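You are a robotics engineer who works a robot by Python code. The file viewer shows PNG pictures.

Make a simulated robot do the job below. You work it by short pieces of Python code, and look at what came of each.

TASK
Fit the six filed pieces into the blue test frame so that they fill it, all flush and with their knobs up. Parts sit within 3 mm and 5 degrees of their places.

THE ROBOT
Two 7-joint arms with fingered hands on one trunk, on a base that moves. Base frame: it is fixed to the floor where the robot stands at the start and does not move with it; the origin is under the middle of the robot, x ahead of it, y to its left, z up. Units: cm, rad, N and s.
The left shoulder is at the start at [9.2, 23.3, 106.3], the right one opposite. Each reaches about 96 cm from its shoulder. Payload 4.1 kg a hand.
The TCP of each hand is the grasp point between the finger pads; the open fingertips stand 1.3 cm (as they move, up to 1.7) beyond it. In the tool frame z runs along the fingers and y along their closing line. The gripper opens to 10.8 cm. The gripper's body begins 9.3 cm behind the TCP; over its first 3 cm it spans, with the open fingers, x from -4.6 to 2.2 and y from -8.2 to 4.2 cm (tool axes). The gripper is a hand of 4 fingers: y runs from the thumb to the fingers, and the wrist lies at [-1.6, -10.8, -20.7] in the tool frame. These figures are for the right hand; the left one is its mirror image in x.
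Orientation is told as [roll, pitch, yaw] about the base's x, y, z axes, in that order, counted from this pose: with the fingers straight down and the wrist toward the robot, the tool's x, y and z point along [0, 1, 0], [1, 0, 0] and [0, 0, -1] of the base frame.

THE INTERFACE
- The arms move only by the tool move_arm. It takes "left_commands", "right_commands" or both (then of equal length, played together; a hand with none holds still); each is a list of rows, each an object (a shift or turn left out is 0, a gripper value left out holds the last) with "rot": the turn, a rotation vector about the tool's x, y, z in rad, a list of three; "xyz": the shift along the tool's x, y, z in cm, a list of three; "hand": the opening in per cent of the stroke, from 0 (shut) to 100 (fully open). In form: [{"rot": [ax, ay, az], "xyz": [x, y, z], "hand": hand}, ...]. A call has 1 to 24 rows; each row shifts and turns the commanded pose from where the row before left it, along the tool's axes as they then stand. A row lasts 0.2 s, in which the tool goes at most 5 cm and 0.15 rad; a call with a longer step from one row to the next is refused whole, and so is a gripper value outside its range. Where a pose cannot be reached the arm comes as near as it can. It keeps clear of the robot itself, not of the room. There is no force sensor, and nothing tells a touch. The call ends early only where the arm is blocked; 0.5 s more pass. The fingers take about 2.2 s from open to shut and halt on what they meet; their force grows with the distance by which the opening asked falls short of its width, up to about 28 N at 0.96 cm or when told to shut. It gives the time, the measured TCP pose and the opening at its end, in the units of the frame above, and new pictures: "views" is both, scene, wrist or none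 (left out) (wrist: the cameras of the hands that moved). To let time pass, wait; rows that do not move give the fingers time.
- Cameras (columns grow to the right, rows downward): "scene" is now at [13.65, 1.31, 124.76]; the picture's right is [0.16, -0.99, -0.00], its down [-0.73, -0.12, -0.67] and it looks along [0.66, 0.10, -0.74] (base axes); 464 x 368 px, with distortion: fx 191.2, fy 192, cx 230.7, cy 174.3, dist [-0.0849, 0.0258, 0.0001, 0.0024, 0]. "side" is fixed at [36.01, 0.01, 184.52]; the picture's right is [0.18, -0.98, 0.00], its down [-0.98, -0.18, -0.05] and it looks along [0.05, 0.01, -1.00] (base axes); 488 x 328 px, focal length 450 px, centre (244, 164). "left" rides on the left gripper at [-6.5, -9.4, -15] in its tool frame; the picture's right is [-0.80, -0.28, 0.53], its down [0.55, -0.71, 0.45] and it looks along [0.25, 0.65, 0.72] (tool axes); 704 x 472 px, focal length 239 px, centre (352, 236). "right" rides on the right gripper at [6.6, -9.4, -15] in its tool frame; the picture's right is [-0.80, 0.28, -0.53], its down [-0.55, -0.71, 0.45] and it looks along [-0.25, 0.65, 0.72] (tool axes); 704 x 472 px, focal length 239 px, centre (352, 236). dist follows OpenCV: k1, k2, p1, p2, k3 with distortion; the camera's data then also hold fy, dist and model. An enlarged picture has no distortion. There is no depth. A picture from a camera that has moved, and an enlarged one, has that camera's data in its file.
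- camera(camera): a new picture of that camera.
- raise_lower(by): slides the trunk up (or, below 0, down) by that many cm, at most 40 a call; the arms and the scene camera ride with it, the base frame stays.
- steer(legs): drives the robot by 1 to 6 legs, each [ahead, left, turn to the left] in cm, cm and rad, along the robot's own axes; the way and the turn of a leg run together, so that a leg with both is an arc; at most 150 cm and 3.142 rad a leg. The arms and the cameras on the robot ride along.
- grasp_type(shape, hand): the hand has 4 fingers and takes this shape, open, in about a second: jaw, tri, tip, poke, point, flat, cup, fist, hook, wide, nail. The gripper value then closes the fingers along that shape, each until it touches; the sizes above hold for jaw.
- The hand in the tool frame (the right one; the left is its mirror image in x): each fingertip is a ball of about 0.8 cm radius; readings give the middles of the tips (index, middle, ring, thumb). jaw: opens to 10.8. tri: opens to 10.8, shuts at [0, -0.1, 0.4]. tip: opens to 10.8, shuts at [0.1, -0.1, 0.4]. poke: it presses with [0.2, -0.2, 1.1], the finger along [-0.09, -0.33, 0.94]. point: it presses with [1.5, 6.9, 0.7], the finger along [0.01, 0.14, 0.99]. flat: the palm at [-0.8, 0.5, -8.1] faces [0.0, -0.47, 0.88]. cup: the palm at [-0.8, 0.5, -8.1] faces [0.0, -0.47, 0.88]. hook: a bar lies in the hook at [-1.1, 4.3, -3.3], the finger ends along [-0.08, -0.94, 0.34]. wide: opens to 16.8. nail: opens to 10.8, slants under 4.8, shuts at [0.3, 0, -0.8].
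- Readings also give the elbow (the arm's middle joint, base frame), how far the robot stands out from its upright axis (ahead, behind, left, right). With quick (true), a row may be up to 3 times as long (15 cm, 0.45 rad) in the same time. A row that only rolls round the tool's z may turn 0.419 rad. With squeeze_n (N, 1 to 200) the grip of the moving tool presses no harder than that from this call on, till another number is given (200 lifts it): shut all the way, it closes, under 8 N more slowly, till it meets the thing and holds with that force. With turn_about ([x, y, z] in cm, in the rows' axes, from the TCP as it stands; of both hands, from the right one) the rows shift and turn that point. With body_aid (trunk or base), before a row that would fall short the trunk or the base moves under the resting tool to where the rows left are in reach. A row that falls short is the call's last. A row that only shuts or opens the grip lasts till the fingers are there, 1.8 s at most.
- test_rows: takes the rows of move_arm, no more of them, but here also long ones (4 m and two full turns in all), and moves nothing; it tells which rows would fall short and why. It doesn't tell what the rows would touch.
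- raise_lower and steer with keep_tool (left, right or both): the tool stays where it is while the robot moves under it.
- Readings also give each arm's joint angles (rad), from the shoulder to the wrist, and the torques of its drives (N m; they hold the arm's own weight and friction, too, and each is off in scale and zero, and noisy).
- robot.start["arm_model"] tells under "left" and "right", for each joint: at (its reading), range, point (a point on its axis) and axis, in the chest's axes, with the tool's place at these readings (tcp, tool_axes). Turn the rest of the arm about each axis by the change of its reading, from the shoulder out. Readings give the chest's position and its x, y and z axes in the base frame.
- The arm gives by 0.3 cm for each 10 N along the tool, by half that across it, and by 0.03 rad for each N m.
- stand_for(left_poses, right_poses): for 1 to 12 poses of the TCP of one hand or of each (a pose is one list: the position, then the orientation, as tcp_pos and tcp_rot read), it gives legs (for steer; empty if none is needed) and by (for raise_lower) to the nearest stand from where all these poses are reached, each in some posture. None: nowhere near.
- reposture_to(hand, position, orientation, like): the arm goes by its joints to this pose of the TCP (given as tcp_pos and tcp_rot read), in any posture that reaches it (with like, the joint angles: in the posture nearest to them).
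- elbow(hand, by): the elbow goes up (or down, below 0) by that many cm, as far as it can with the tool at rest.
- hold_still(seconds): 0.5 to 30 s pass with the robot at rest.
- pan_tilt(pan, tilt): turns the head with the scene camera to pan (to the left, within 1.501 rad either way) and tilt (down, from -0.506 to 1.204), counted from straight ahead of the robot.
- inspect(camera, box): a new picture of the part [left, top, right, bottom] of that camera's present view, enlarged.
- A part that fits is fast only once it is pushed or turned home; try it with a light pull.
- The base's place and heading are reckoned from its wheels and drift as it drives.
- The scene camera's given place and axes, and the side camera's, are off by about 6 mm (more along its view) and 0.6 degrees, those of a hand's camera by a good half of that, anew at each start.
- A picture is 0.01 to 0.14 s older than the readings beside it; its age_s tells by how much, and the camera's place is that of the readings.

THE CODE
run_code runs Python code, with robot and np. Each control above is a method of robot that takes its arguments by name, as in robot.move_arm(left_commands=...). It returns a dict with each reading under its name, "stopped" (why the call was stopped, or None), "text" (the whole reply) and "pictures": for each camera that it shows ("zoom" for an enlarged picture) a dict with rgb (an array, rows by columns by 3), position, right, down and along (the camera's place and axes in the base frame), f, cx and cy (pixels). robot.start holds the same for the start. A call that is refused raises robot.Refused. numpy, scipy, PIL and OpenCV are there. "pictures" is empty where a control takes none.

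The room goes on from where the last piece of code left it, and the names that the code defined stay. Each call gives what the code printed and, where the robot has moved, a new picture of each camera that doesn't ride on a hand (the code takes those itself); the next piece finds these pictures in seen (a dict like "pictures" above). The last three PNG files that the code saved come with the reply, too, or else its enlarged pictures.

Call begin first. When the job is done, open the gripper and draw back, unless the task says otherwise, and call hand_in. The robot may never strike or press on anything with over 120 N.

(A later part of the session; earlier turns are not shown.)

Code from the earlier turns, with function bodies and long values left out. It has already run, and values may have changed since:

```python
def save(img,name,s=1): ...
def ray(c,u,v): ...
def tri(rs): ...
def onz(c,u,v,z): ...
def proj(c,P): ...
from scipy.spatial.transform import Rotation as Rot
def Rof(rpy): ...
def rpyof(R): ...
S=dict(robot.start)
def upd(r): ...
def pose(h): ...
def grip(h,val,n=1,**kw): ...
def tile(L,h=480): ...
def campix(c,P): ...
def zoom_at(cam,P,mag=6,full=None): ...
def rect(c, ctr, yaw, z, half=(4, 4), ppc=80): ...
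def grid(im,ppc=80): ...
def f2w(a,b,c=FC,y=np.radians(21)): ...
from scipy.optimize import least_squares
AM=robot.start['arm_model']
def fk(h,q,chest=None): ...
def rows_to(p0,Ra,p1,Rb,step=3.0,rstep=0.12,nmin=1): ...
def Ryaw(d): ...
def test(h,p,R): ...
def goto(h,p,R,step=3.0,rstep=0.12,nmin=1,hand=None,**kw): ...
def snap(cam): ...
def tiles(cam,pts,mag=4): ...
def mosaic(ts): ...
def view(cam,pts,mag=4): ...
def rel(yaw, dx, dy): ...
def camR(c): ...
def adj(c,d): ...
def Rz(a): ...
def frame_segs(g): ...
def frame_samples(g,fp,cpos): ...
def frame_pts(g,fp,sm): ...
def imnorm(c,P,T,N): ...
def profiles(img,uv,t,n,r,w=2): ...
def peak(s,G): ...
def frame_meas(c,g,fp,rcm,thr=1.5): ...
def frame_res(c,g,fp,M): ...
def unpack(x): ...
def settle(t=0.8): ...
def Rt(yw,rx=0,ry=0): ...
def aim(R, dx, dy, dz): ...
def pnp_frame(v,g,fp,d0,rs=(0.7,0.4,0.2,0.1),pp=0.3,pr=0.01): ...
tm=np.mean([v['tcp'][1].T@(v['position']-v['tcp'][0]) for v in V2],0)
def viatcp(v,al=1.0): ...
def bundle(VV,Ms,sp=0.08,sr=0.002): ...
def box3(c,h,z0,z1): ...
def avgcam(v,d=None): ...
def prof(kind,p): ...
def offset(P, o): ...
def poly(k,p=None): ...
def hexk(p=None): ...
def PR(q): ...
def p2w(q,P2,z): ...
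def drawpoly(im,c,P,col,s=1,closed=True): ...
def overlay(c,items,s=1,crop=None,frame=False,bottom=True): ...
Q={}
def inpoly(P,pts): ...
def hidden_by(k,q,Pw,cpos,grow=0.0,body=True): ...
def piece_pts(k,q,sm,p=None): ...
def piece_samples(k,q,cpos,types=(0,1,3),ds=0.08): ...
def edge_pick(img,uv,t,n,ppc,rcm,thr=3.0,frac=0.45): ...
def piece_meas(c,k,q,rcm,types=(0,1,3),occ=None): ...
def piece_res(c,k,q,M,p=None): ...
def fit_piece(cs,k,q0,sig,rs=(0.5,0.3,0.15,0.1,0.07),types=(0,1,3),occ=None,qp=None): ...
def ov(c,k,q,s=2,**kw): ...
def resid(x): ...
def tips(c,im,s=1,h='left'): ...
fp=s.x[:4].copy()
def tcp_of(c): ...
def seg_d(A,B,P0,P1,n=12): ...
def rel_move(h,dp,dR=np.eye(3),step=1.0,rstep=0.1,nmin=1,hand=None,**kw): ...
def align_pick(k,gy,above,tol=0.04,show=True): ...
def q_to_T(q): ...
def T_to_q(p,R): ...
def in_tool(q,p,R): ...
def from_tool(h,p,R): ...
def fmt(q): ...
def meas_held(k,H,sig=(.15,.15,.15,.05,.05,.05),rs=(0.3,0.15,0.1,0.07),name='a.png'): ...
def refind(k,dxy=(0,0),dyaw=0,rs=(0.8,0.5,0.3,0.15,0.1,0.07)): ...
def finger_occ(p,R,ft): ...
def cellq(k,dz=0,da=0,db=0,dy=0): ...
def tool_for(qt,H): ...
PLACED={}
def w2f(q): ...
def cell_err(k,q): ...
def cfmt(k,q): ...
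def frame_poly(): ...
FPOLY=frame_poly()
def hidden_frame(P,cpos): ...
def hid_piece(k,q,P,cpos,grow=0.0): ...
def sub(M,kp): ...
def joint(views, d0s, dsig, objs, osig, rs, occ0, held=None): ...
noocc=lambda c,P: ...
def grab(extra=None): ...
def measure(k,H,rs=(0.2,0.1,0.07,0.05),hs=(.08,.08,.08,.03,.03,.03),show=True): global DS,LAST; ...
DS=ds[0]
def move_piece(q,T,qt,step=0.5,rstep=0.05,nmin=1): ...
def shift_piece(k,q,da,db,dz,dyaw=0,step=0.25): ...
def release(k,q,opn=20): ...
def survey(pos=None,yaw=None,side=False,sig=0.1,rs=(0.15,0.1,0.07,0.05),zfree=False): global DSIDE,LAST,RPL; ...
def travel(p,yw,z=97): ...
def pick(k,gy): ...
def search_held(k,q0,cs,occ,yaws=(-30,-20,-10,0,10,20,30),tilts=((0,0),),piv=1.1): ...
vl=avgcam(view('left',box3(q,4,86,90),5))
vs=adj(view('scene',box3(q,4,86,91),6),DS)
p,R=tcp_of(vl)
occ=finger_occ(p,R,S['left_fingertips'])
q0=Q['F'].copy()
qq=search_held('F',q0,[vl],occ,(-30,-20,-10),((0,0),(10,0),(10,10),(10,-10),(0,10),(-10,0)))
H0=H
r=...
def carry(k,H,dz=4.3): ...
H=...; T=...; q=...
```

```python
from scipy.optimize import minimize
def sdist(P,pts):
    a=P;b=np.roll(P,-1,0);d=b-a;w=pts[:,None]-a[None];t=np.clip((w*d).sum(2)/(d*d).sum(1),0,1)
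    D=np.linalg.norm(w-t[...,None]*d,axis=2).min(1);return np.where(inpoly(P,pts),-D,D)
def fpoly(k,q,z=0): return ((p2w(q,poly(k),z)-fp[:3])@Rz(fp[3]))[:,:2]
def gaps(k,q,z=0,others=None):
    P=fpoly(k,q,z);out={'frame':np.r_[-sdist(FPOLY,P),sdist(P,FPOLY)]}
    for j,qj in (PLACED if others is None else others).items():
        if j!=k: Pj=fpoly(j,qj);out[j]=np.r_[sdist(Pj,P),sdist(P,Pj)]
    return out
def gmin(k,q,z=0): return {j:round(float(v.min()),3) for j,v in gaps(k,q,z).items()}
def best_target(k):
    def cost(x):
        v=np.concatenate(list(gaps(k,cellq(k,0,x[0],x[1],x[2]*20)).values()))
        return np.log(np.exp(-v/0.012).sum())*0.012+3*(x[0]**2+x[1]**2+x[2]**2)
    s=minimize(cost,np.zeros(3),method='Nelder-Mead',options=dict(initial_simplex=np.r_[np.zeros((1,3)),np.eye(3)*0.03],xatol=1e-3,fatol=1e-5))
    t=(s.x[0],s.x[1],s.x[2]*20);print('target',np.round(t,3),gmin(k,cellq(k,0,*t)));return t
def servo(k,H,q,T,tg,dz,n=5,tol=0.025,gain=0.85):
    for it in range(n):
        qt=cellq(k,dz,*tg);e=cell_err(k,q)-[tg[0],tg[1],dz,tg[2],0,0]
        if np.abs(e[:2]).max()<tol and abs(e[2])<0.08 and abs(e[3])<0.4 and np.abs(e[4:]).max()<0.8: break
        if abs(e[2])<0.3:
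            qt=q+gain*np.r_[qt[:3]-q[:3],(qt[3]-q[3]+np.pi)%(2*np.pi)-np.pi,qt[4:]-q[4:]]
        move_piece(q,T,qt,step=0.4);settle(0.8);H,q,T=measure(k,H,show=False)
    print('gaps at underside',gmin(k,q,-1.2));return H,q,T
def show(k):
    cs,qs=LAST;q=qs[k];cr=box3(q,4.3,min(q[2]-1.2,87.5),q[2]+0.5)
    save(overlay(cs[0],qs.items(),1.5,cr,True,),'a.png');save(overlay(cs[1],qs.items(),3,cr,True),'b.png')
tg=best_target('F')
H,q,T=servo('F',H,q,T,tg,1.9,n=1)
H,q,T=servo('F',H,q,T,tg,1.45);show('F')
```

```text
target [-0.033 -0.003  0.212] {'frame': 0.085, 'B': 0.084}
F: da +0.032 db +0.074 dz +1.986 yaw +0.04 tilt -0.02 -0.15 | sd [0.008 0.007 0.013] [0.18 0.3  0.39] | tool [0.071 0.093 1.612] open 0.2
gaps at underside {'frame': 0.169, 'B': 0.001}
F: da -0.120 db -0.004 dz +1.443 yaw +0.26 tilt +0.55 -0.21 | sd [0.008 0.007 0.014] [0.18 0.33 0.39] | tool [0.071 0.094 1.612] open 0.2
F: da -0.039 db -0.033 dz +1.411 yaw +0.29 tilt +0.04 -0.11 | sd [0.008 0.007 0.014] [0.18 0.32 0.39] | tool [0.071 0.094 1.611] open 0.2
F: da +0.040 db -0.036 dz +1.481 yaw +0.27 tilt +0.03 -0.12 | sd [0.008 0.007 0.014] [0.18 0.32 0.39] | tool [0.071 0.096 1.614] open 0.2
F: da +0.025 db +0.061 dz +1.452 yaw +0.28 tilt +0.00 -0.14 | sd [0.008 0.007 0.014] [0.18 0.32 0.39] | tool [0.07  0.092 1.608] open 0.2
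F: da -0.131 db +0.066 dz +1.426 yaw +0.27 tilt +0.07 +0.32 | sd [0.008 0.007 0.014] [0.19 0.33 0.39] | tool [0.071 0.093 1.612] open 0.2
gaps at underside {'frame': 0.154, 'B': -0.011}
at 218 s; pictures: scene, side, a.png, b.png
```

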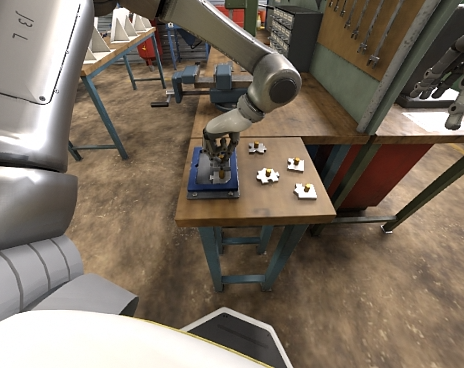

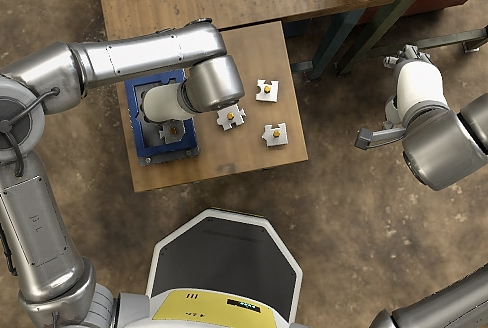

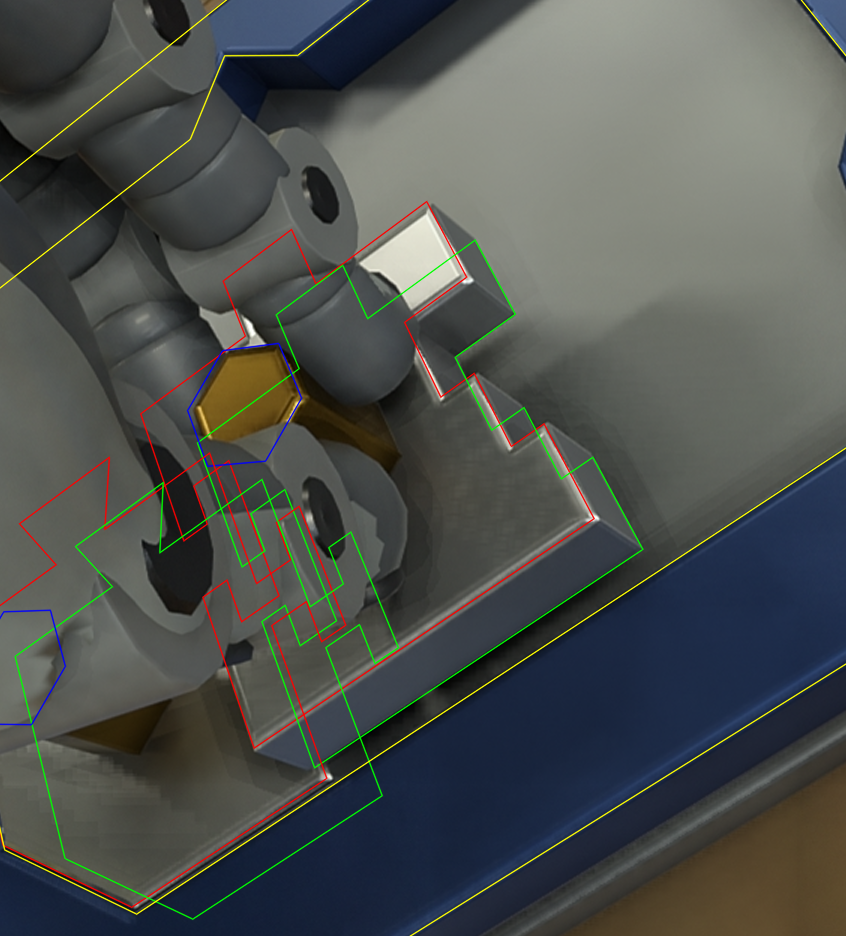

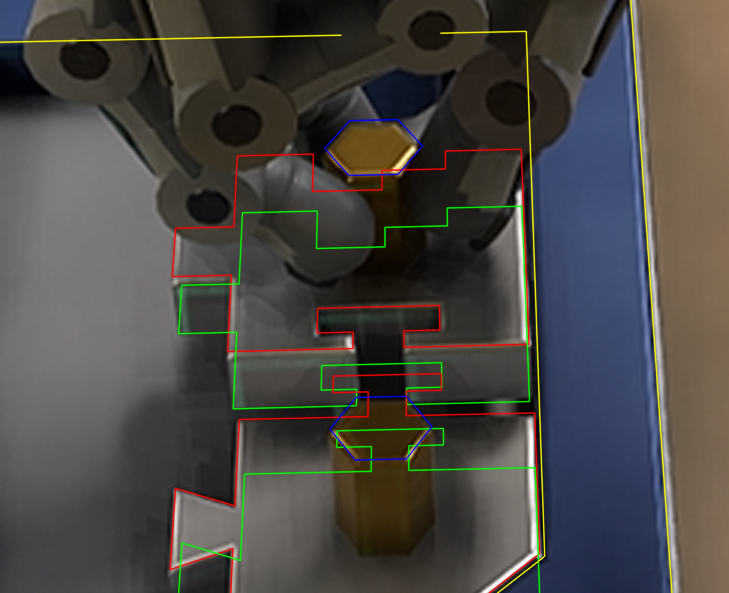

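```python
def st(): print('      ',S['left_joint angles'],S['chest position'],S['robot x, y, heading'])
for i in range(2):
    settle(1.5);H,q,T=measure('F',H,show=False);st()
for i in range(2):
    upd(robot.move_arm(left_commands=[{'xyz':[0,0,0]}]));settle(0.8);print('zero');H,q,T=measure('F',H,show=False);st()
for d in [(0.03,0,0)]*4+[(0,-0.03,0)]*3:
    shift_piece('F',q,*d);settle(0.8);print(d);H,q,T=measure('F',H,show=False);st()
```

```text
F: da -0.131 db +0.065 dz +1.427 yaw +0.25 tilt +0.09 +0.32 | sd [0.008 0.007 0.014] [0.18 0.33 0.39] | tool [0.071 0.093 1.61 ] open 0.2
       [2.149, 0.785, -2.135, 1.759, -1.084, 1.642, -0.251] [0.44, -0.01, 104.29] [-0.18, 0.15, 0.001]
F: da -0.131 db +0.064 dz +1.427 yaw +0.25 tilt +0.08 +0.31 | sd [0.008 0.007 0.014] [0.18 0.32 0.39] | tool [0.071 0.093 1.61 ] open 0.2
       [2.149, 0.785, -2.135, 1.759, -1.084, 1.642, -0.251] [0.44, -0.01, 104.29] [-0.18, 0.15, 0.001]
zero
F: da -0.132 db +0.065 dz +1.427 yaw +0.24 tilt +0.10 +0.30 | sd [0.008 0.007 0.014] [0.18 0.32 0.39] | tool [0.071 0.093 1.61 ] open 0.2
       [2.149, 0.785, -2.135, 1.759, -1.084, 1.642, -0.251] [0.44, -0.01, 104.29] [-0.18, 0.15, 0.001]
zero
F: da -0.131 db +0.064 dz +1.427 yaw +0.23 tilt +0.09 +0.30 | sd [0.008 0.007 0.014] [0.18 0.32 0.39] | tool [0.071 0.093 1.609] open 0.2
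       [2.149, 0.785, -2.135, 1.759, -1.084, 1.642, -0.251] [0.44, -0.01, 104.29] [-0.18, 0.15, 0.001]
(0.03, 0, 0)
F: da -0.110 db +0.072 dz +1.443 yaw +0.25 tilt +0.29 -0.35 | sd [0.008 0.007 0.014] [0.18 0.33 0.4 ] | tool [0.05  0.101 1.594] open 0.23
       [2.149, 0.785, -2.135, 1.759, -1.084, 1.642, -0.251] [0.44, -0.01, 104.29] [-0.18, 0.15, 0.001]
(0.03, 0, 0)
F: da -0.051 db -0.026 dz +1.488 yaw +0.29 tilt +0.19 -0.18 | sd [0.008 0.007 0.014] [0.19 0.33 0.41] | tool [0.048 0.101 1.589] open 0.23
       [2.149, 0.784, -2.133, 1.756, -1.082, 1.644, -0.253] [0.44, -0.01, 104.29] [-0.18, 0.15, 0.001]
(0.03, 0, 0)
F: da -0.050 db -0.025 dz +1.488 yaw +0.30 tilt +0.18 -0.16 | sd [0.008 0.007 0.014] [0.18 0.33 0.41] | tool [0.048 0.101 1.59 ] open 0.23
       [2.149, 0.784, -2.133, 1.756, -1.082, 1.644, -0.253] [0.44, -0.01, 104.29] [-0.18, 0.15, 0.001]
(0.03, 0, 0)
F: da +0.030 db -0.023 dz +1.447 yaw +0.28 tilt +0.23 -0.12 | sd [0.008 0.007 0.013] [0.19 0.33 0.4 ] | tool [0.051 0.105 1.601] open 0.23
       [2.147, 0.784, -2.135, 1.754, -1.084, 1.644, -0.255] [0.44, -0.01, 104.29] [-0.18, 0.15, 0.001]
(0, -0.03, 0)
F: da +0.031 db -0.025 dz +1.447 yaw +0.27 tilt +0.29 -0.15 | sd [0.008 0.007 0.014] [0.18 0.32 0.4 ] | tool [0.051 0.103 1.601] open 0.23
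       [2.147, 0.784, -2.135, 1.754, -1.084, 1.644, -0.255] [0.44, -0.01, 104.29] [-0.18, 0.15, 0.001]
(0, -0.03, 0)
F: da +0.019 db -0.013 dz +1.441 yaw +0.95 tilt +0.12 +0.10 | sd [0.008 0.007 0.013] [0.18 0.32 0.39] | tool [0.061 0.114 1.607] open 0.23
       [2.147, 0.784, -2.135, 1.754, -1.084, 1.644, -0.255] [0.44, -0.01, 104.29] [-0.18, 0.15, 0.001]
(0, -0.03, 0)
F: da -0.001 db -0.110 dz +1.503 yaw +1.00 tilt +0.13 +0.23 | sd [0.008 0.007 0.013] [0.18 0.32 0.39] | tool [0.062 0.117 1.612] open 0.23
       [2.149, 0.782, -2.133, 1.751, -1.082, 1.646, -0.255] [0.44, -0.01, 104.29] [-0.18, 0.15, 0.001]
at 235 s; pictures: scene, side, 884_zoom.png, 886_zoom.png, 887_zoom.png
```

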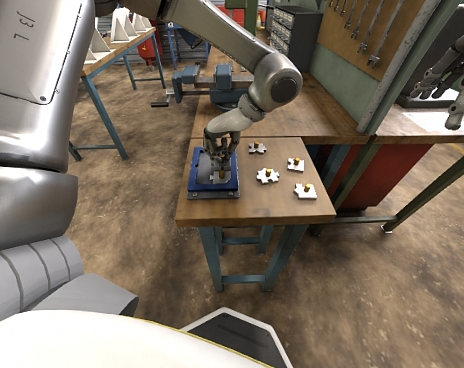

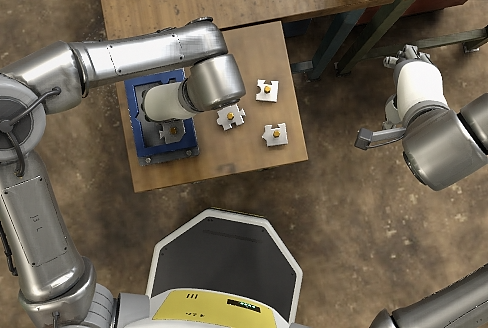

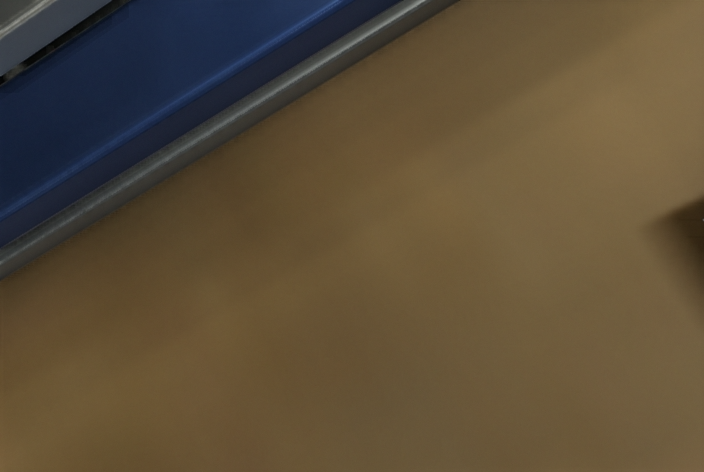

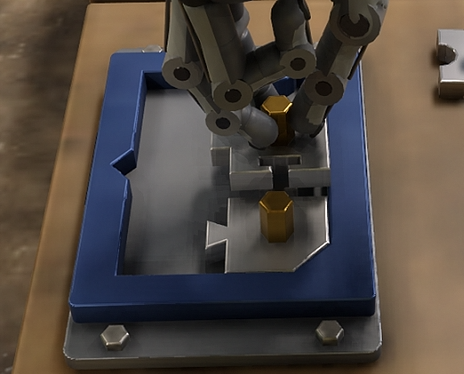

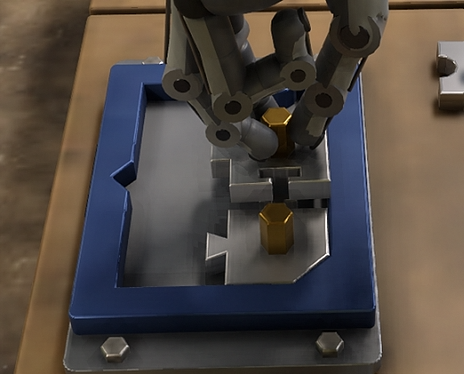

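```python
shift_piece('F',q,-0.01,0.05,0,-0.6);settle(0.8);H,q,T=measure('F',H,show=False);st()
for b in(0.4,-0.2,-0.2):
    r=upd(robot.raise_lower(by=b));settle(0.6);print(b);H,q,T=measure('F',H,show=False);st()
show('F')
```

```text
F: da -0.019 db -0.040 dz +1.449 yaw +0.14 tilt -0.12 +0.24 | sd [0.008 0.007 0.014] [0.18 0.33 0.4 ] | tool [0.062 0.115 1.607] open 0.23
       [2.149, 0.787, -2.129, 1.759, -1.091, 1.641, -0.264] [0.44, -0.01, 104.29] [-0.18, 0.15, 0.001]
0.4
F: da +0.017 db -0.041 dz +1.805 yaw +0.17 tilt -0.14 +0.41 | sd [0.008 0.007 0.013] [0.18 0.31 0.39] | tool [0.064 0.115 1.615] open 0.23
       [2.152, 0.785, -2.136, 1.759, -1.087, 1.637, -0.267] [0.5, -0.0, 104.57] [-0.18, 0.15, 0.001]
-0.2
F: da -0.009 db -0.043 dz +1.681 yaw +0.16 tilt -0.17 +0.34 | sd [0.008 0.007 0.014] [0.18 0.31 0.39] | tool [0.064 0.114 1.614] open 0.23
       [2.15, 0.784, -2.138, 1.759, -1.089, 1.634, -0.265] [0.5, -0.0, 104.57] [-0.18, 0.15, 0.001]
-0.2
F: da -0.033 db -0.047 dz +1.484 yaw +0.13 tilt -0.18 +0.22 | sd [0.008 0.007 0.014] [0.18 0.32 0.39] | tool [0.062 0.113 1.607] open 0.23
       [2.154, 0.784, -2.14, 1.759, -1.086, 1.634, -0.267] [0.5, -0.17, 104.28] [-0.18, 0.15, 0.001]
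at 241 s; pictures: scene, side, a.png, b.png
```

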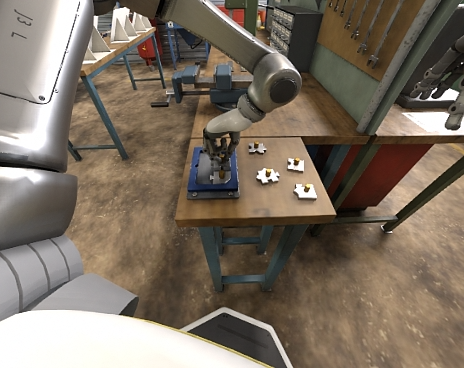

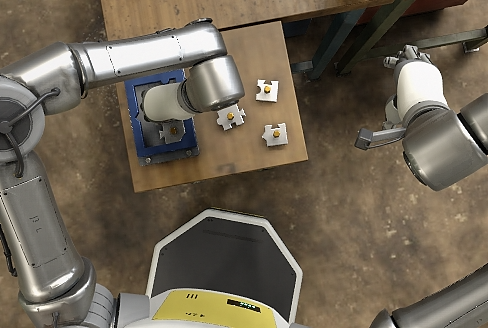

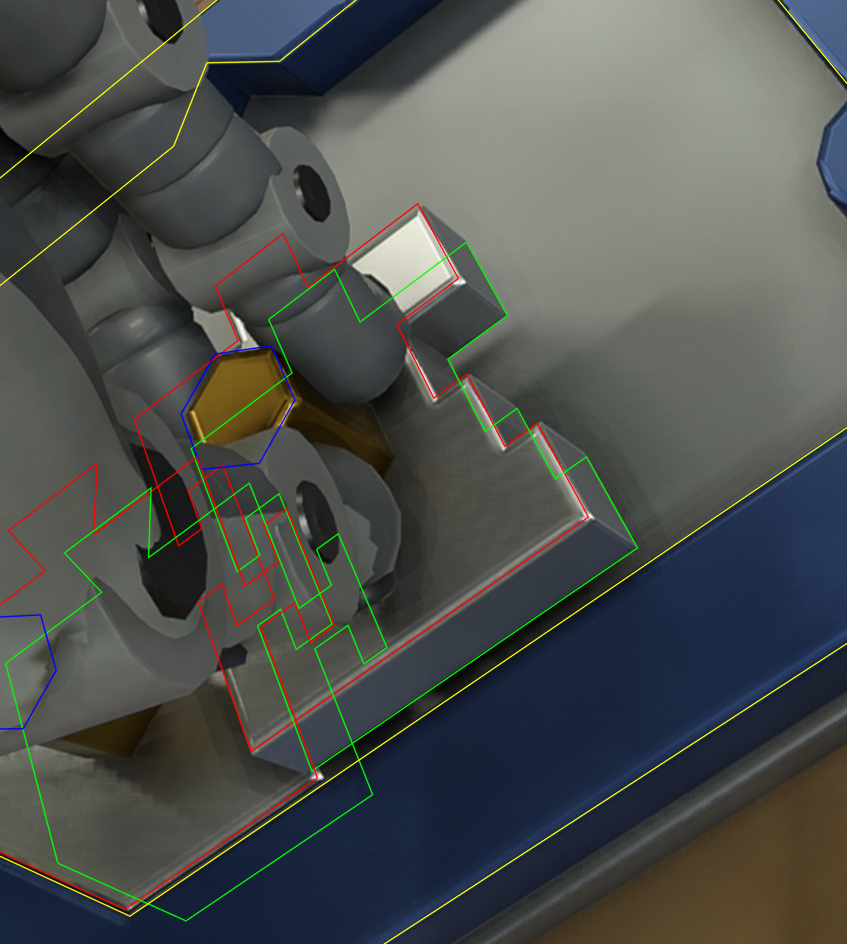

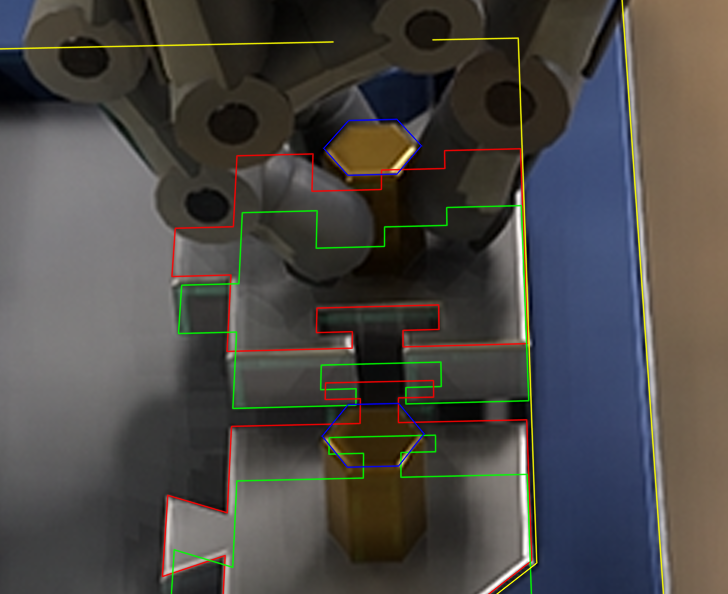

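```python
def sink(k,H,by,show_=False):
    upd(robot.raise_lower(by=-by));settle(0.5);H2,q,T=measure(k,H,show=False)
    dr=np.degrees(Rot.from_matrix(H[1].T@H2[1]).magnitude());dz=H2[0][2]-H[0][2]
    print('    in-hand change',(H2[0]-H[0]).round(3),round(dr,2),'gaps',gmin(k,q,-1.2))
    return H2,q,T,(dr<1.5 and dz>-0.05)
for by in(0.2,0.2,0.25):
    H,q,T,ok=sink('F',H,by)
    if not ok: break
show('F')
```

```text
F: da +0.003 db -0.053 dz +1.164 yaw +0.13 tilt -0.79 +0.56 | sd [0.008 0.008 0.014] [0.19 0.31 0.37] | tool [0.069 0.1   1.652] open 0.23
    in-hand change [ 0.006 -0.013  0.044] 0.69 gaps {'frame': 0.023, 'B': 0.029}
F: da -0.011 db -0.048 dz +1.055 yaw +0.11 tilt -0.29 +0.33 | sd [0.008 0.008 0.015] [0.19 0.35 0.41] | tool [0.066 0.106 1.629] open 0.23
    in-hand change [-0.002  0.006 -0.023] 0.55 gaps {'frame': 0.039, 'B': 0.045}
F: da -0.025 db -0.018 dz +0.839 yaw -0.16 tilt -0.40 +0.32 | sd [0.008 0.008 0.014] [0.19 0.31 0.4 ] | tool [0.066 0.117 1.608] open 0.35
    in-hand change [-0.     0.011 -0.021] 0.31 gaps {'frame': 0.064, 'B': 0.076}
at 245 s; pictures: scene, side, a.png, b.png
```

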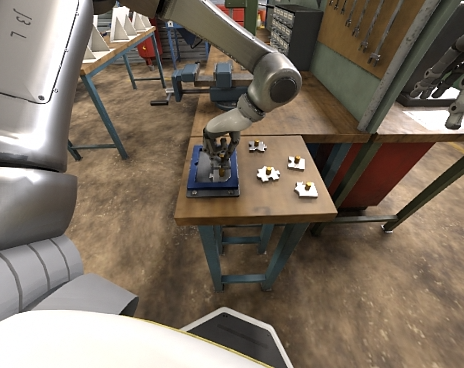

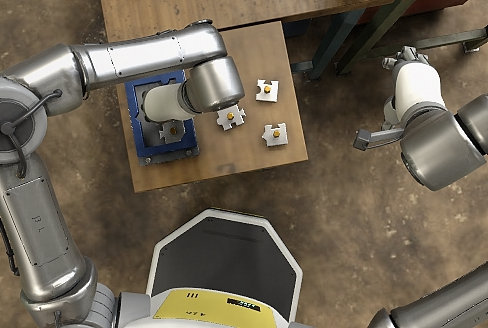

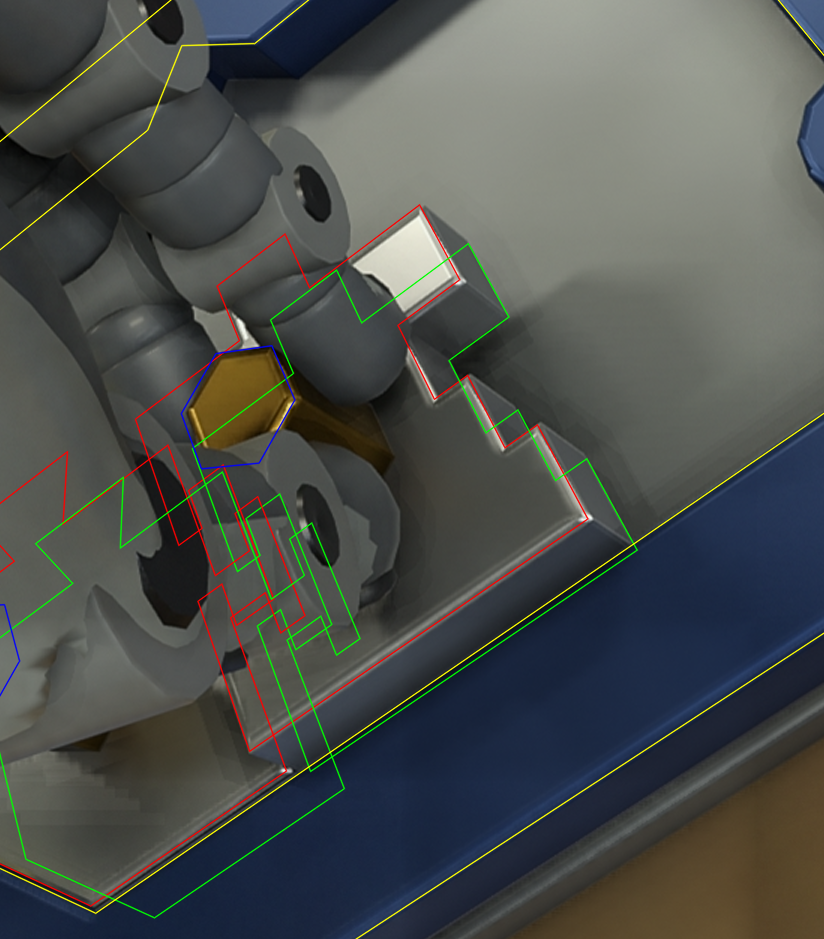

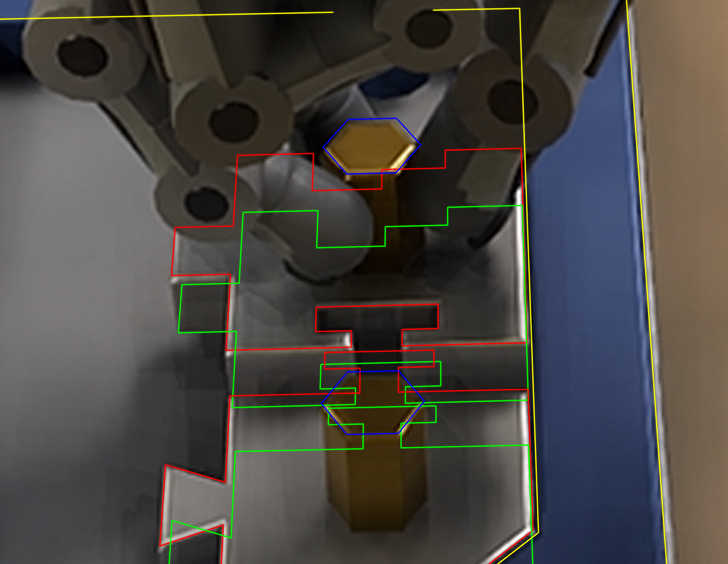

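```python
for by in(0.35,0.3):
    H,q,T,ok=sink('F',H,by)
    if not ok: break
show('F')
```

```text
F: da -0.015 db -0.010 dz +0.437 yaw -0.42 tilt -0.43 +0.38 | sd [0.008 0.008 0.015] [0.2  0.32 0.41] | tool [0.076 0.099 1.621] open 0.25
    in-hand change [ 0.01  -0.018  0.013] 0.29 gaps {'frame': 0.061, 'B': 0.064}
F: da -0.033 db +0.000 dz +0.130 yaw -0.83 tilt +0.00 -0.46 | sd [0.01  0.008 0.016] [0.24 0.34 0.51] | tool [0.063 0.104 1.618] open 0.33
    in-hand change [-0.014  0.005 -0.003] 1.06 gaps {'frame': 0.064, 'B': 0.04}
at 247 s; pictures: scene, side, a.png, b.png
```

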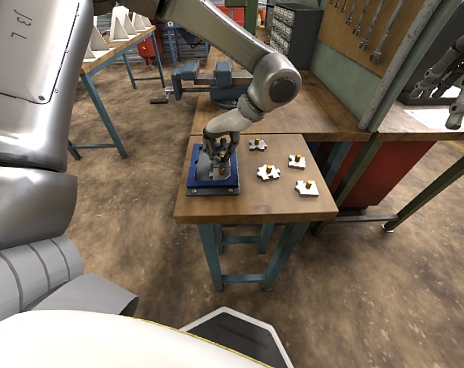

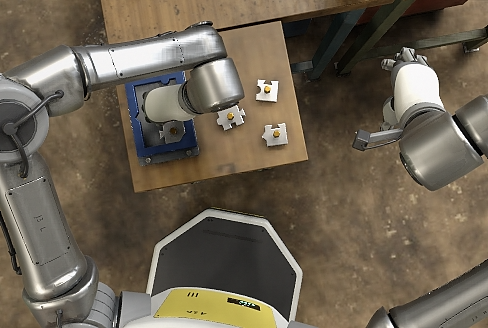

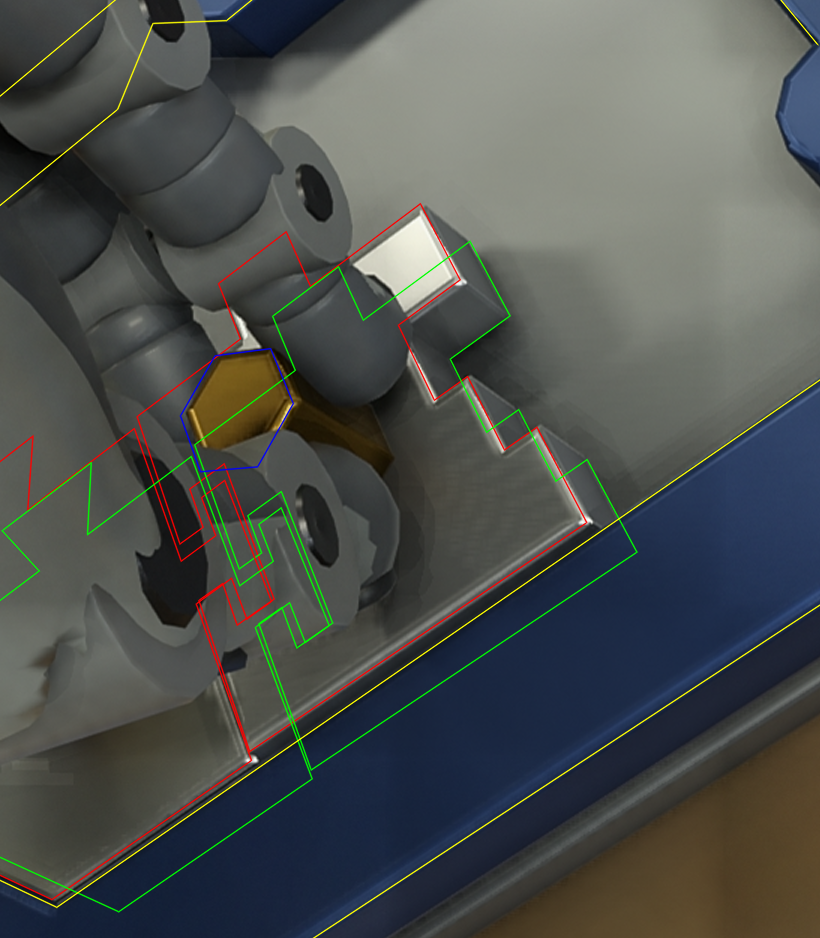

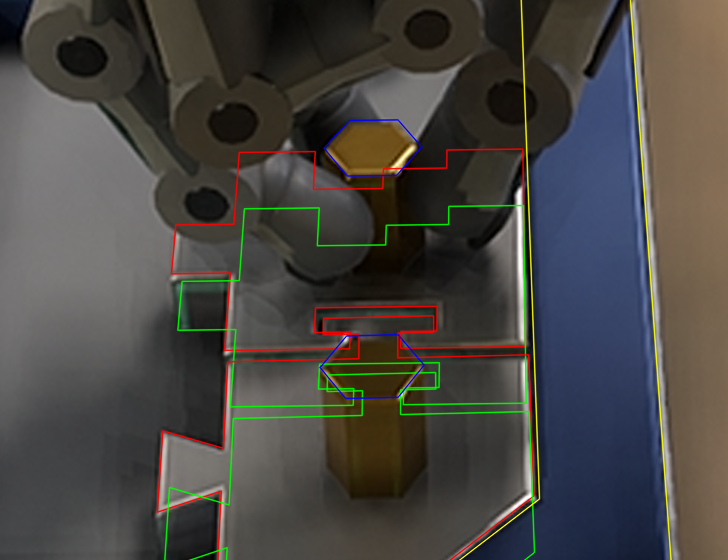

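```python
shift_piece('F',q,0.02,0,0,0.7);settle(0.5)
H,q,T,ok=sink('F',H,0.15)
def release(k,q,opn=15,up=1.4):
    r=grip('left',opn);r=settle(0.5);print(r['left_opening'],r['left_fingertips'])
    upd(robot.raise_lower(by=up));rel_move('left',[0,0,1.5],step=0.5)
    qq=q.copy();qq[2]=fp[2];qq[4:]=0;PLACED[k]=qq
    rel_move('left',[0,0,5],step=1.5)
if abs(cell_err('F',q)[2])<0.08:
    release('F',q);survey([47,28,96],21,side=True)
```

```text
F: da +0.002 db -0.034 dz -0.007 yaw -0.47 tilt +0.87 -0.98 | sd [0.012 0.008 0.024] [0.25 0.43 0.64] | tool [0.044 0.134 1.626] open 0.17
    in-hand change [-0.019  0.03   0.008] 0.96 gaps {'frame': 0.062, 'B': 0.018}
1.6 [[-1.01, 1.57, 0.34], [0.84, 1.53, 0.39], [2.66, -0.7, -5.98], [-0.03, -1.65, 0.27]]
OFF left 0.3192177939902463 0.2370918626830238 t: 258.0
left_tcp_pos: [47.29, 28.13, 96.03]
left_tcp_rot: [0.001, -0.002, 0.37]
left_opening: 1.6
left_shape: tri
left_fingertips: [[-1.01, 1.57, 0.34], [0.84, 1.53, 0.39], [2.66, -0.7, -5.98], [-0.0
B: da +0.041 db -0.023 dz +0.010 yaw +0.17 tilt +0.00 -0.07 [0.006 0.004 0.009]
F: da +0.042 db -0.032 dz +0.000 yaw -0.36 tilt -0.00 -0.11 [0.006 0.004 0.008]
['fr 447/1.00 B 172/0.81 F 221/0.67', 'fr 442/1.00 B 244/0.64 F 225/0.94', 'fr 379/1.00 B 264/0.74 F 281/0.74']
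at 259 s; pictures: scene, side, a.png, b.png, c.png
```

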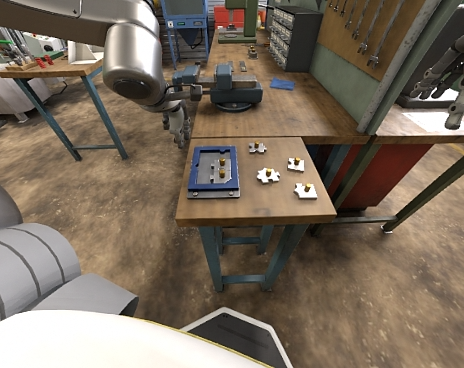

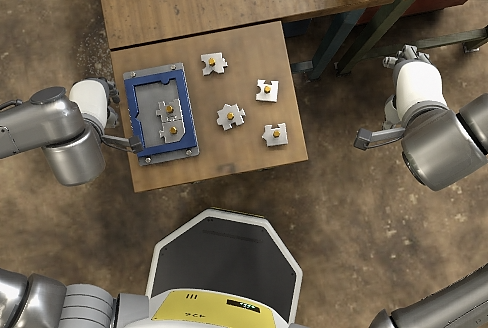

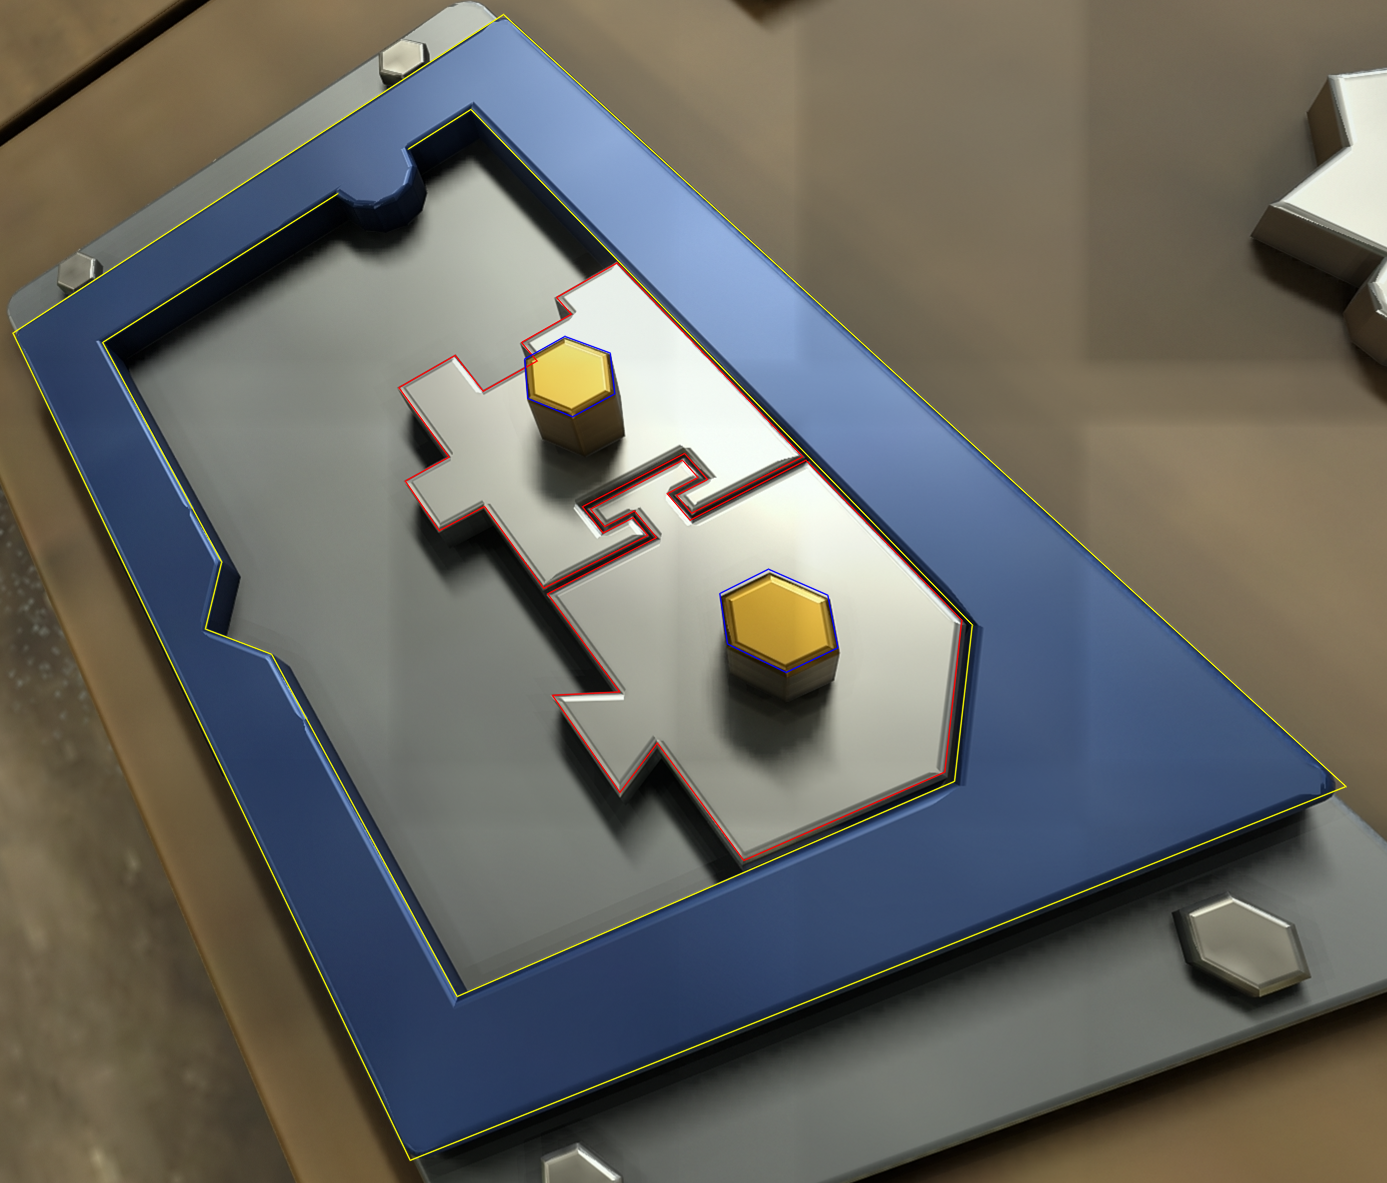

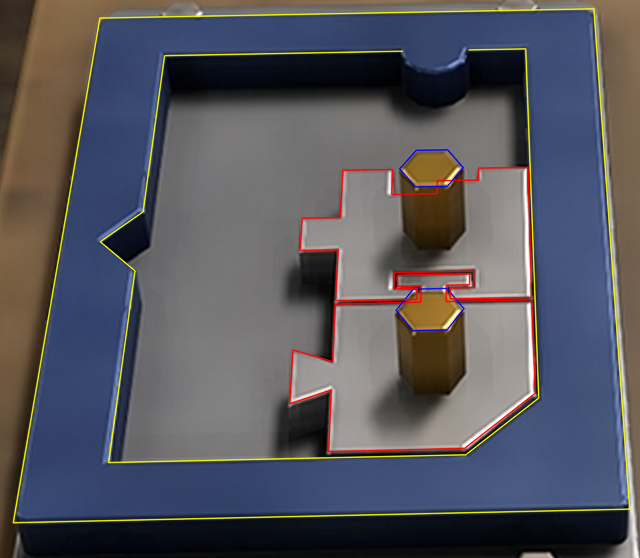

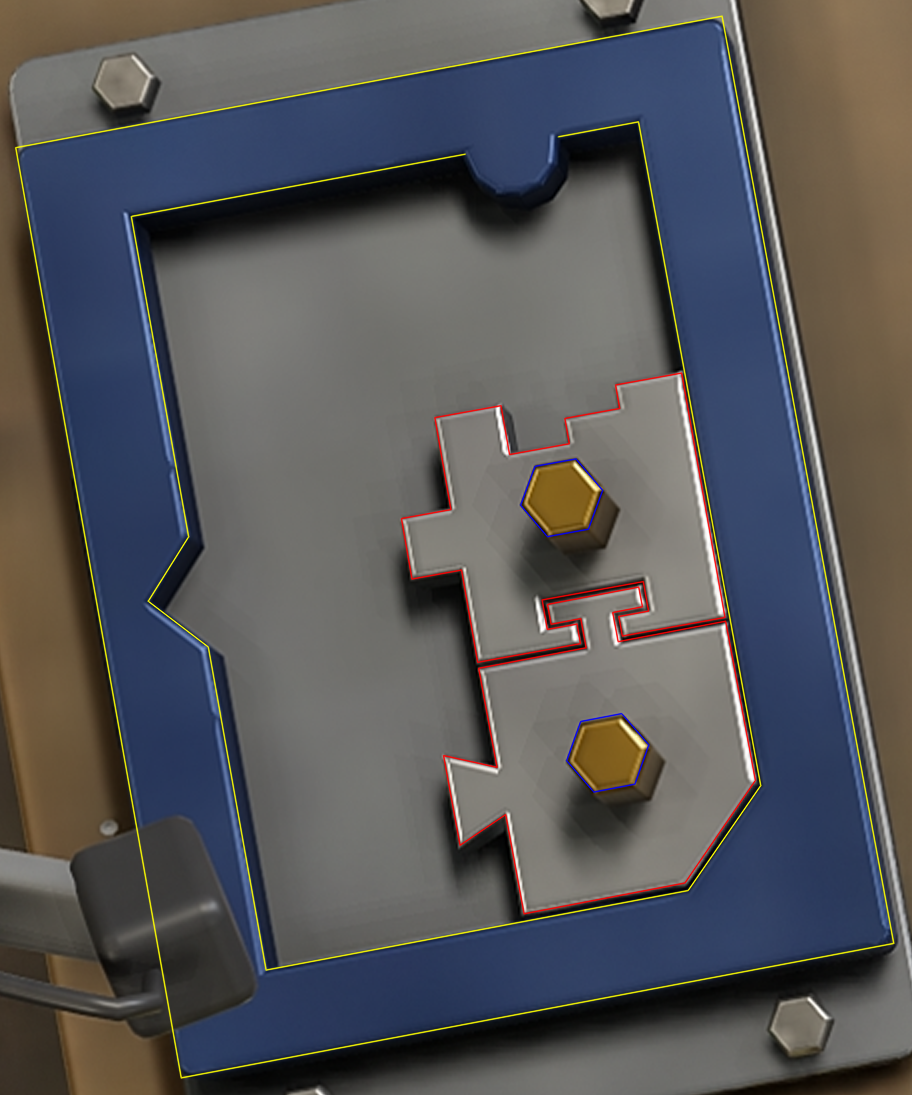

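```python
sc=snap('scene')
zz=robot.inspect(camera='scene',box=[130,0,464,160])['pictures']['zoom'];save(zz['rgb'],'a.png',2.5)
for k,gy in[('A',30),('A',-30),('C',30),('C',-30),('D',30),('D',90),('E',90),('E',150),('E',-90),('E',-30)]:
    yw=(np.degrees(Q[k][3])+gy+100)%360-100
    p0,Ra=pose('left');n=8;y0=np.degrees(rpyof(Ra)[2]);rows=[];pp,RR=p0,Ra
    for f_ in(0.5,1):
        p1=p0+(np.r_[Q[k][:2],96]-p0)*f_;R1=Ryaw(y0+(yw-y0)*f_);rows+=rows_to(pp,RR,p1,R1,100,1,4);pp,RR=p1,R1
    rows+=rows_to(pp,RR,np.r_[Q[k][:2],88.7],RR,100,1,2)
    print(k,gy,'pick',round(yw),'place',21+gy,robot.test_rows(left_commands=rows)['text'].split('\n')[0][:170])
print({a:b for a,b in zz.items() if a!='rgb'},zz['rgb'].shape)
```

```text
A 30 pick 138 place 51 every row is in reach
A -30 pick 78 place -9 every row is in reach
C 30 pick 125 place 51 every row is in reach
C -30 pick 65 place -9 every row is in reach
D 30 pick -28 place 51 every row is in reach
D 90 pick 32 place 111 every row is in reach
E 90 pick -73 place 111 every row is in reach
E 150 pick -13 place 171 every row is in reach
E -90 pick 107 place -69 left hand would fall short: row 8 (row 8: the arm would meet the other arm; short by 0.6 cm and 0.035 rad; another posture of the arm reaches the last pose; with body_aid
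E -30 pick 167 place -9 every row is in reach
{'position': array([ 13.38,   2.95, 124.99]), 'right': array([ 0.3451, -0.9386, -0.001 ]), 'down': array([-0.6746, -0.2473, -0.6955]), 'along': array([ 0.6525,  0.2407, -0.7185]), 'f': 248.4, 'cx': 141.3, 'cy': 271.3, 'age_s': 0.084} (374, 464, 3)
at 259 s; pictures: scene, side, a.png
```

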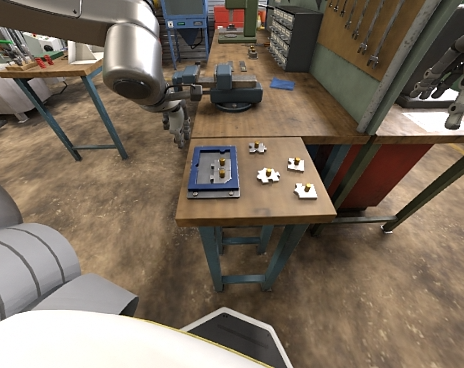

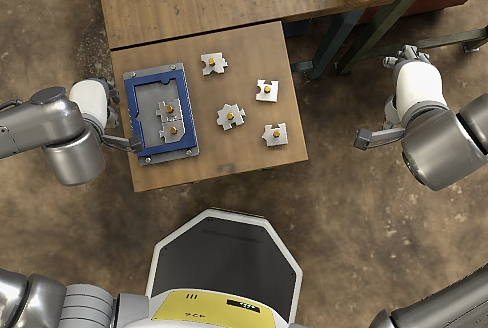

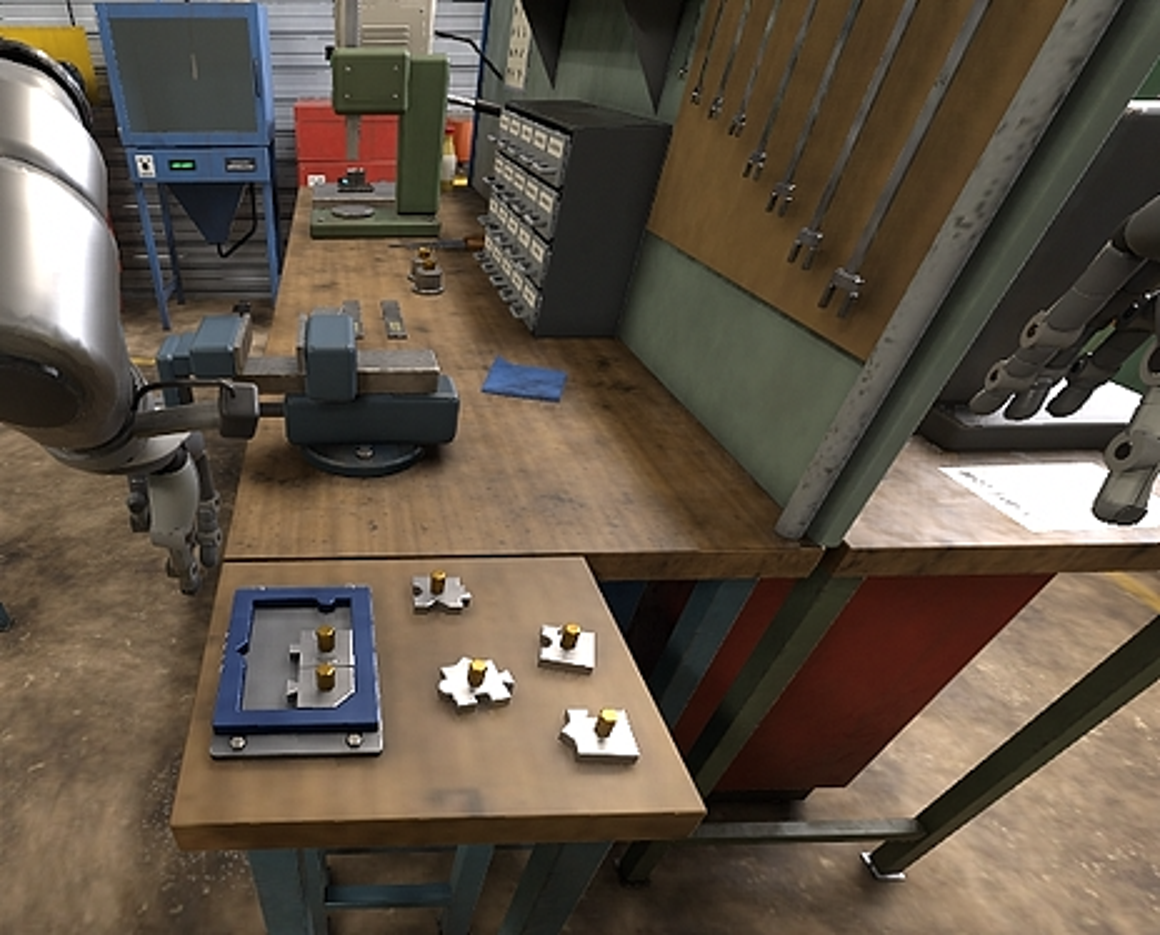

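```python
for n,(u,v),z in[('vise base front',(365,476),86.1),('vise base L',(303,455),86.1),('vise body R',(458,440),88.5),('post foot',(790,538),86.1),('green post',(835,545),86.1)]:
    print(n,onz(zz,u/2.5,v/2.5,z).round(1))
def ik(h,p,R,q0):
    lo,hi=np.array(AM[h]['range']).T
    def f(q):
        P,RR,_=fk(h,q);return np.r_[P-p,20*Rot.from_matrix(RR@R.T).as_rotvec(),0.05*(q-q0)]
    return least_squares(f,np.clip(q0,lo+1e-3,hi-1e-3),bounds=(lo,hi)).x
qa=np.array([2.149,0.785,-2.135,1.759,-1.084,1.642,-0.251])
for k,yw in[('A',138),('C',125),('E',167)]:
    qj=ik('left',np.r_[Q[k][:2],88.7],Ryaw(yw),qa);P,R,pts=fk('left',qj)
    print(k,qj.round(2),'elbow',pts[3].round(0),'j5',pts[4].round(0),'j6',pts[5].round(0),'j7',pts[6].round(0),'cam',(P+R@tm).round(0))
```

```text
vise base front [82.8 26.9 86.1]
vise base L [85.4 36.6 86.1]
vise body R [91.7 17.3 88.5]
post foot [ 85.9 -22.2  86.1]
green post [ 86.  -26.7  86.1]
A [ 1.94  0.49 -2.15  1.02 -0.83  1.83 -0.14] elbow [ 45.  24. 120.] j5 [ 55.  20. 118.] j6 [ 69.   3. 109.] j7 [ 66.   5. 105.] cam [ 73.  10. 104.]
C [ 2.    0.25 -2.08  0.97 -0.81  1.84 -0.16] elbow [ 44.  14. 120.] j5 [ 53.   8. 118.] j6 [ 63. -11. 109.] j7 [ 61.  -9. 105.] cam [ 69.  -5. 104.]
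E [ 2.04  0.36 -2.1   1.29 -0.37  1.55  0.59] elbow [ 44.  18. 122.] j5 [ 52.  11. 119.] j6 [ 59.  -9. 109.] j7 [ 56.  -8. 105.] cam [ 60.  -1. 104.]
at 259 s; pictures: none, as the robot has not moved
```

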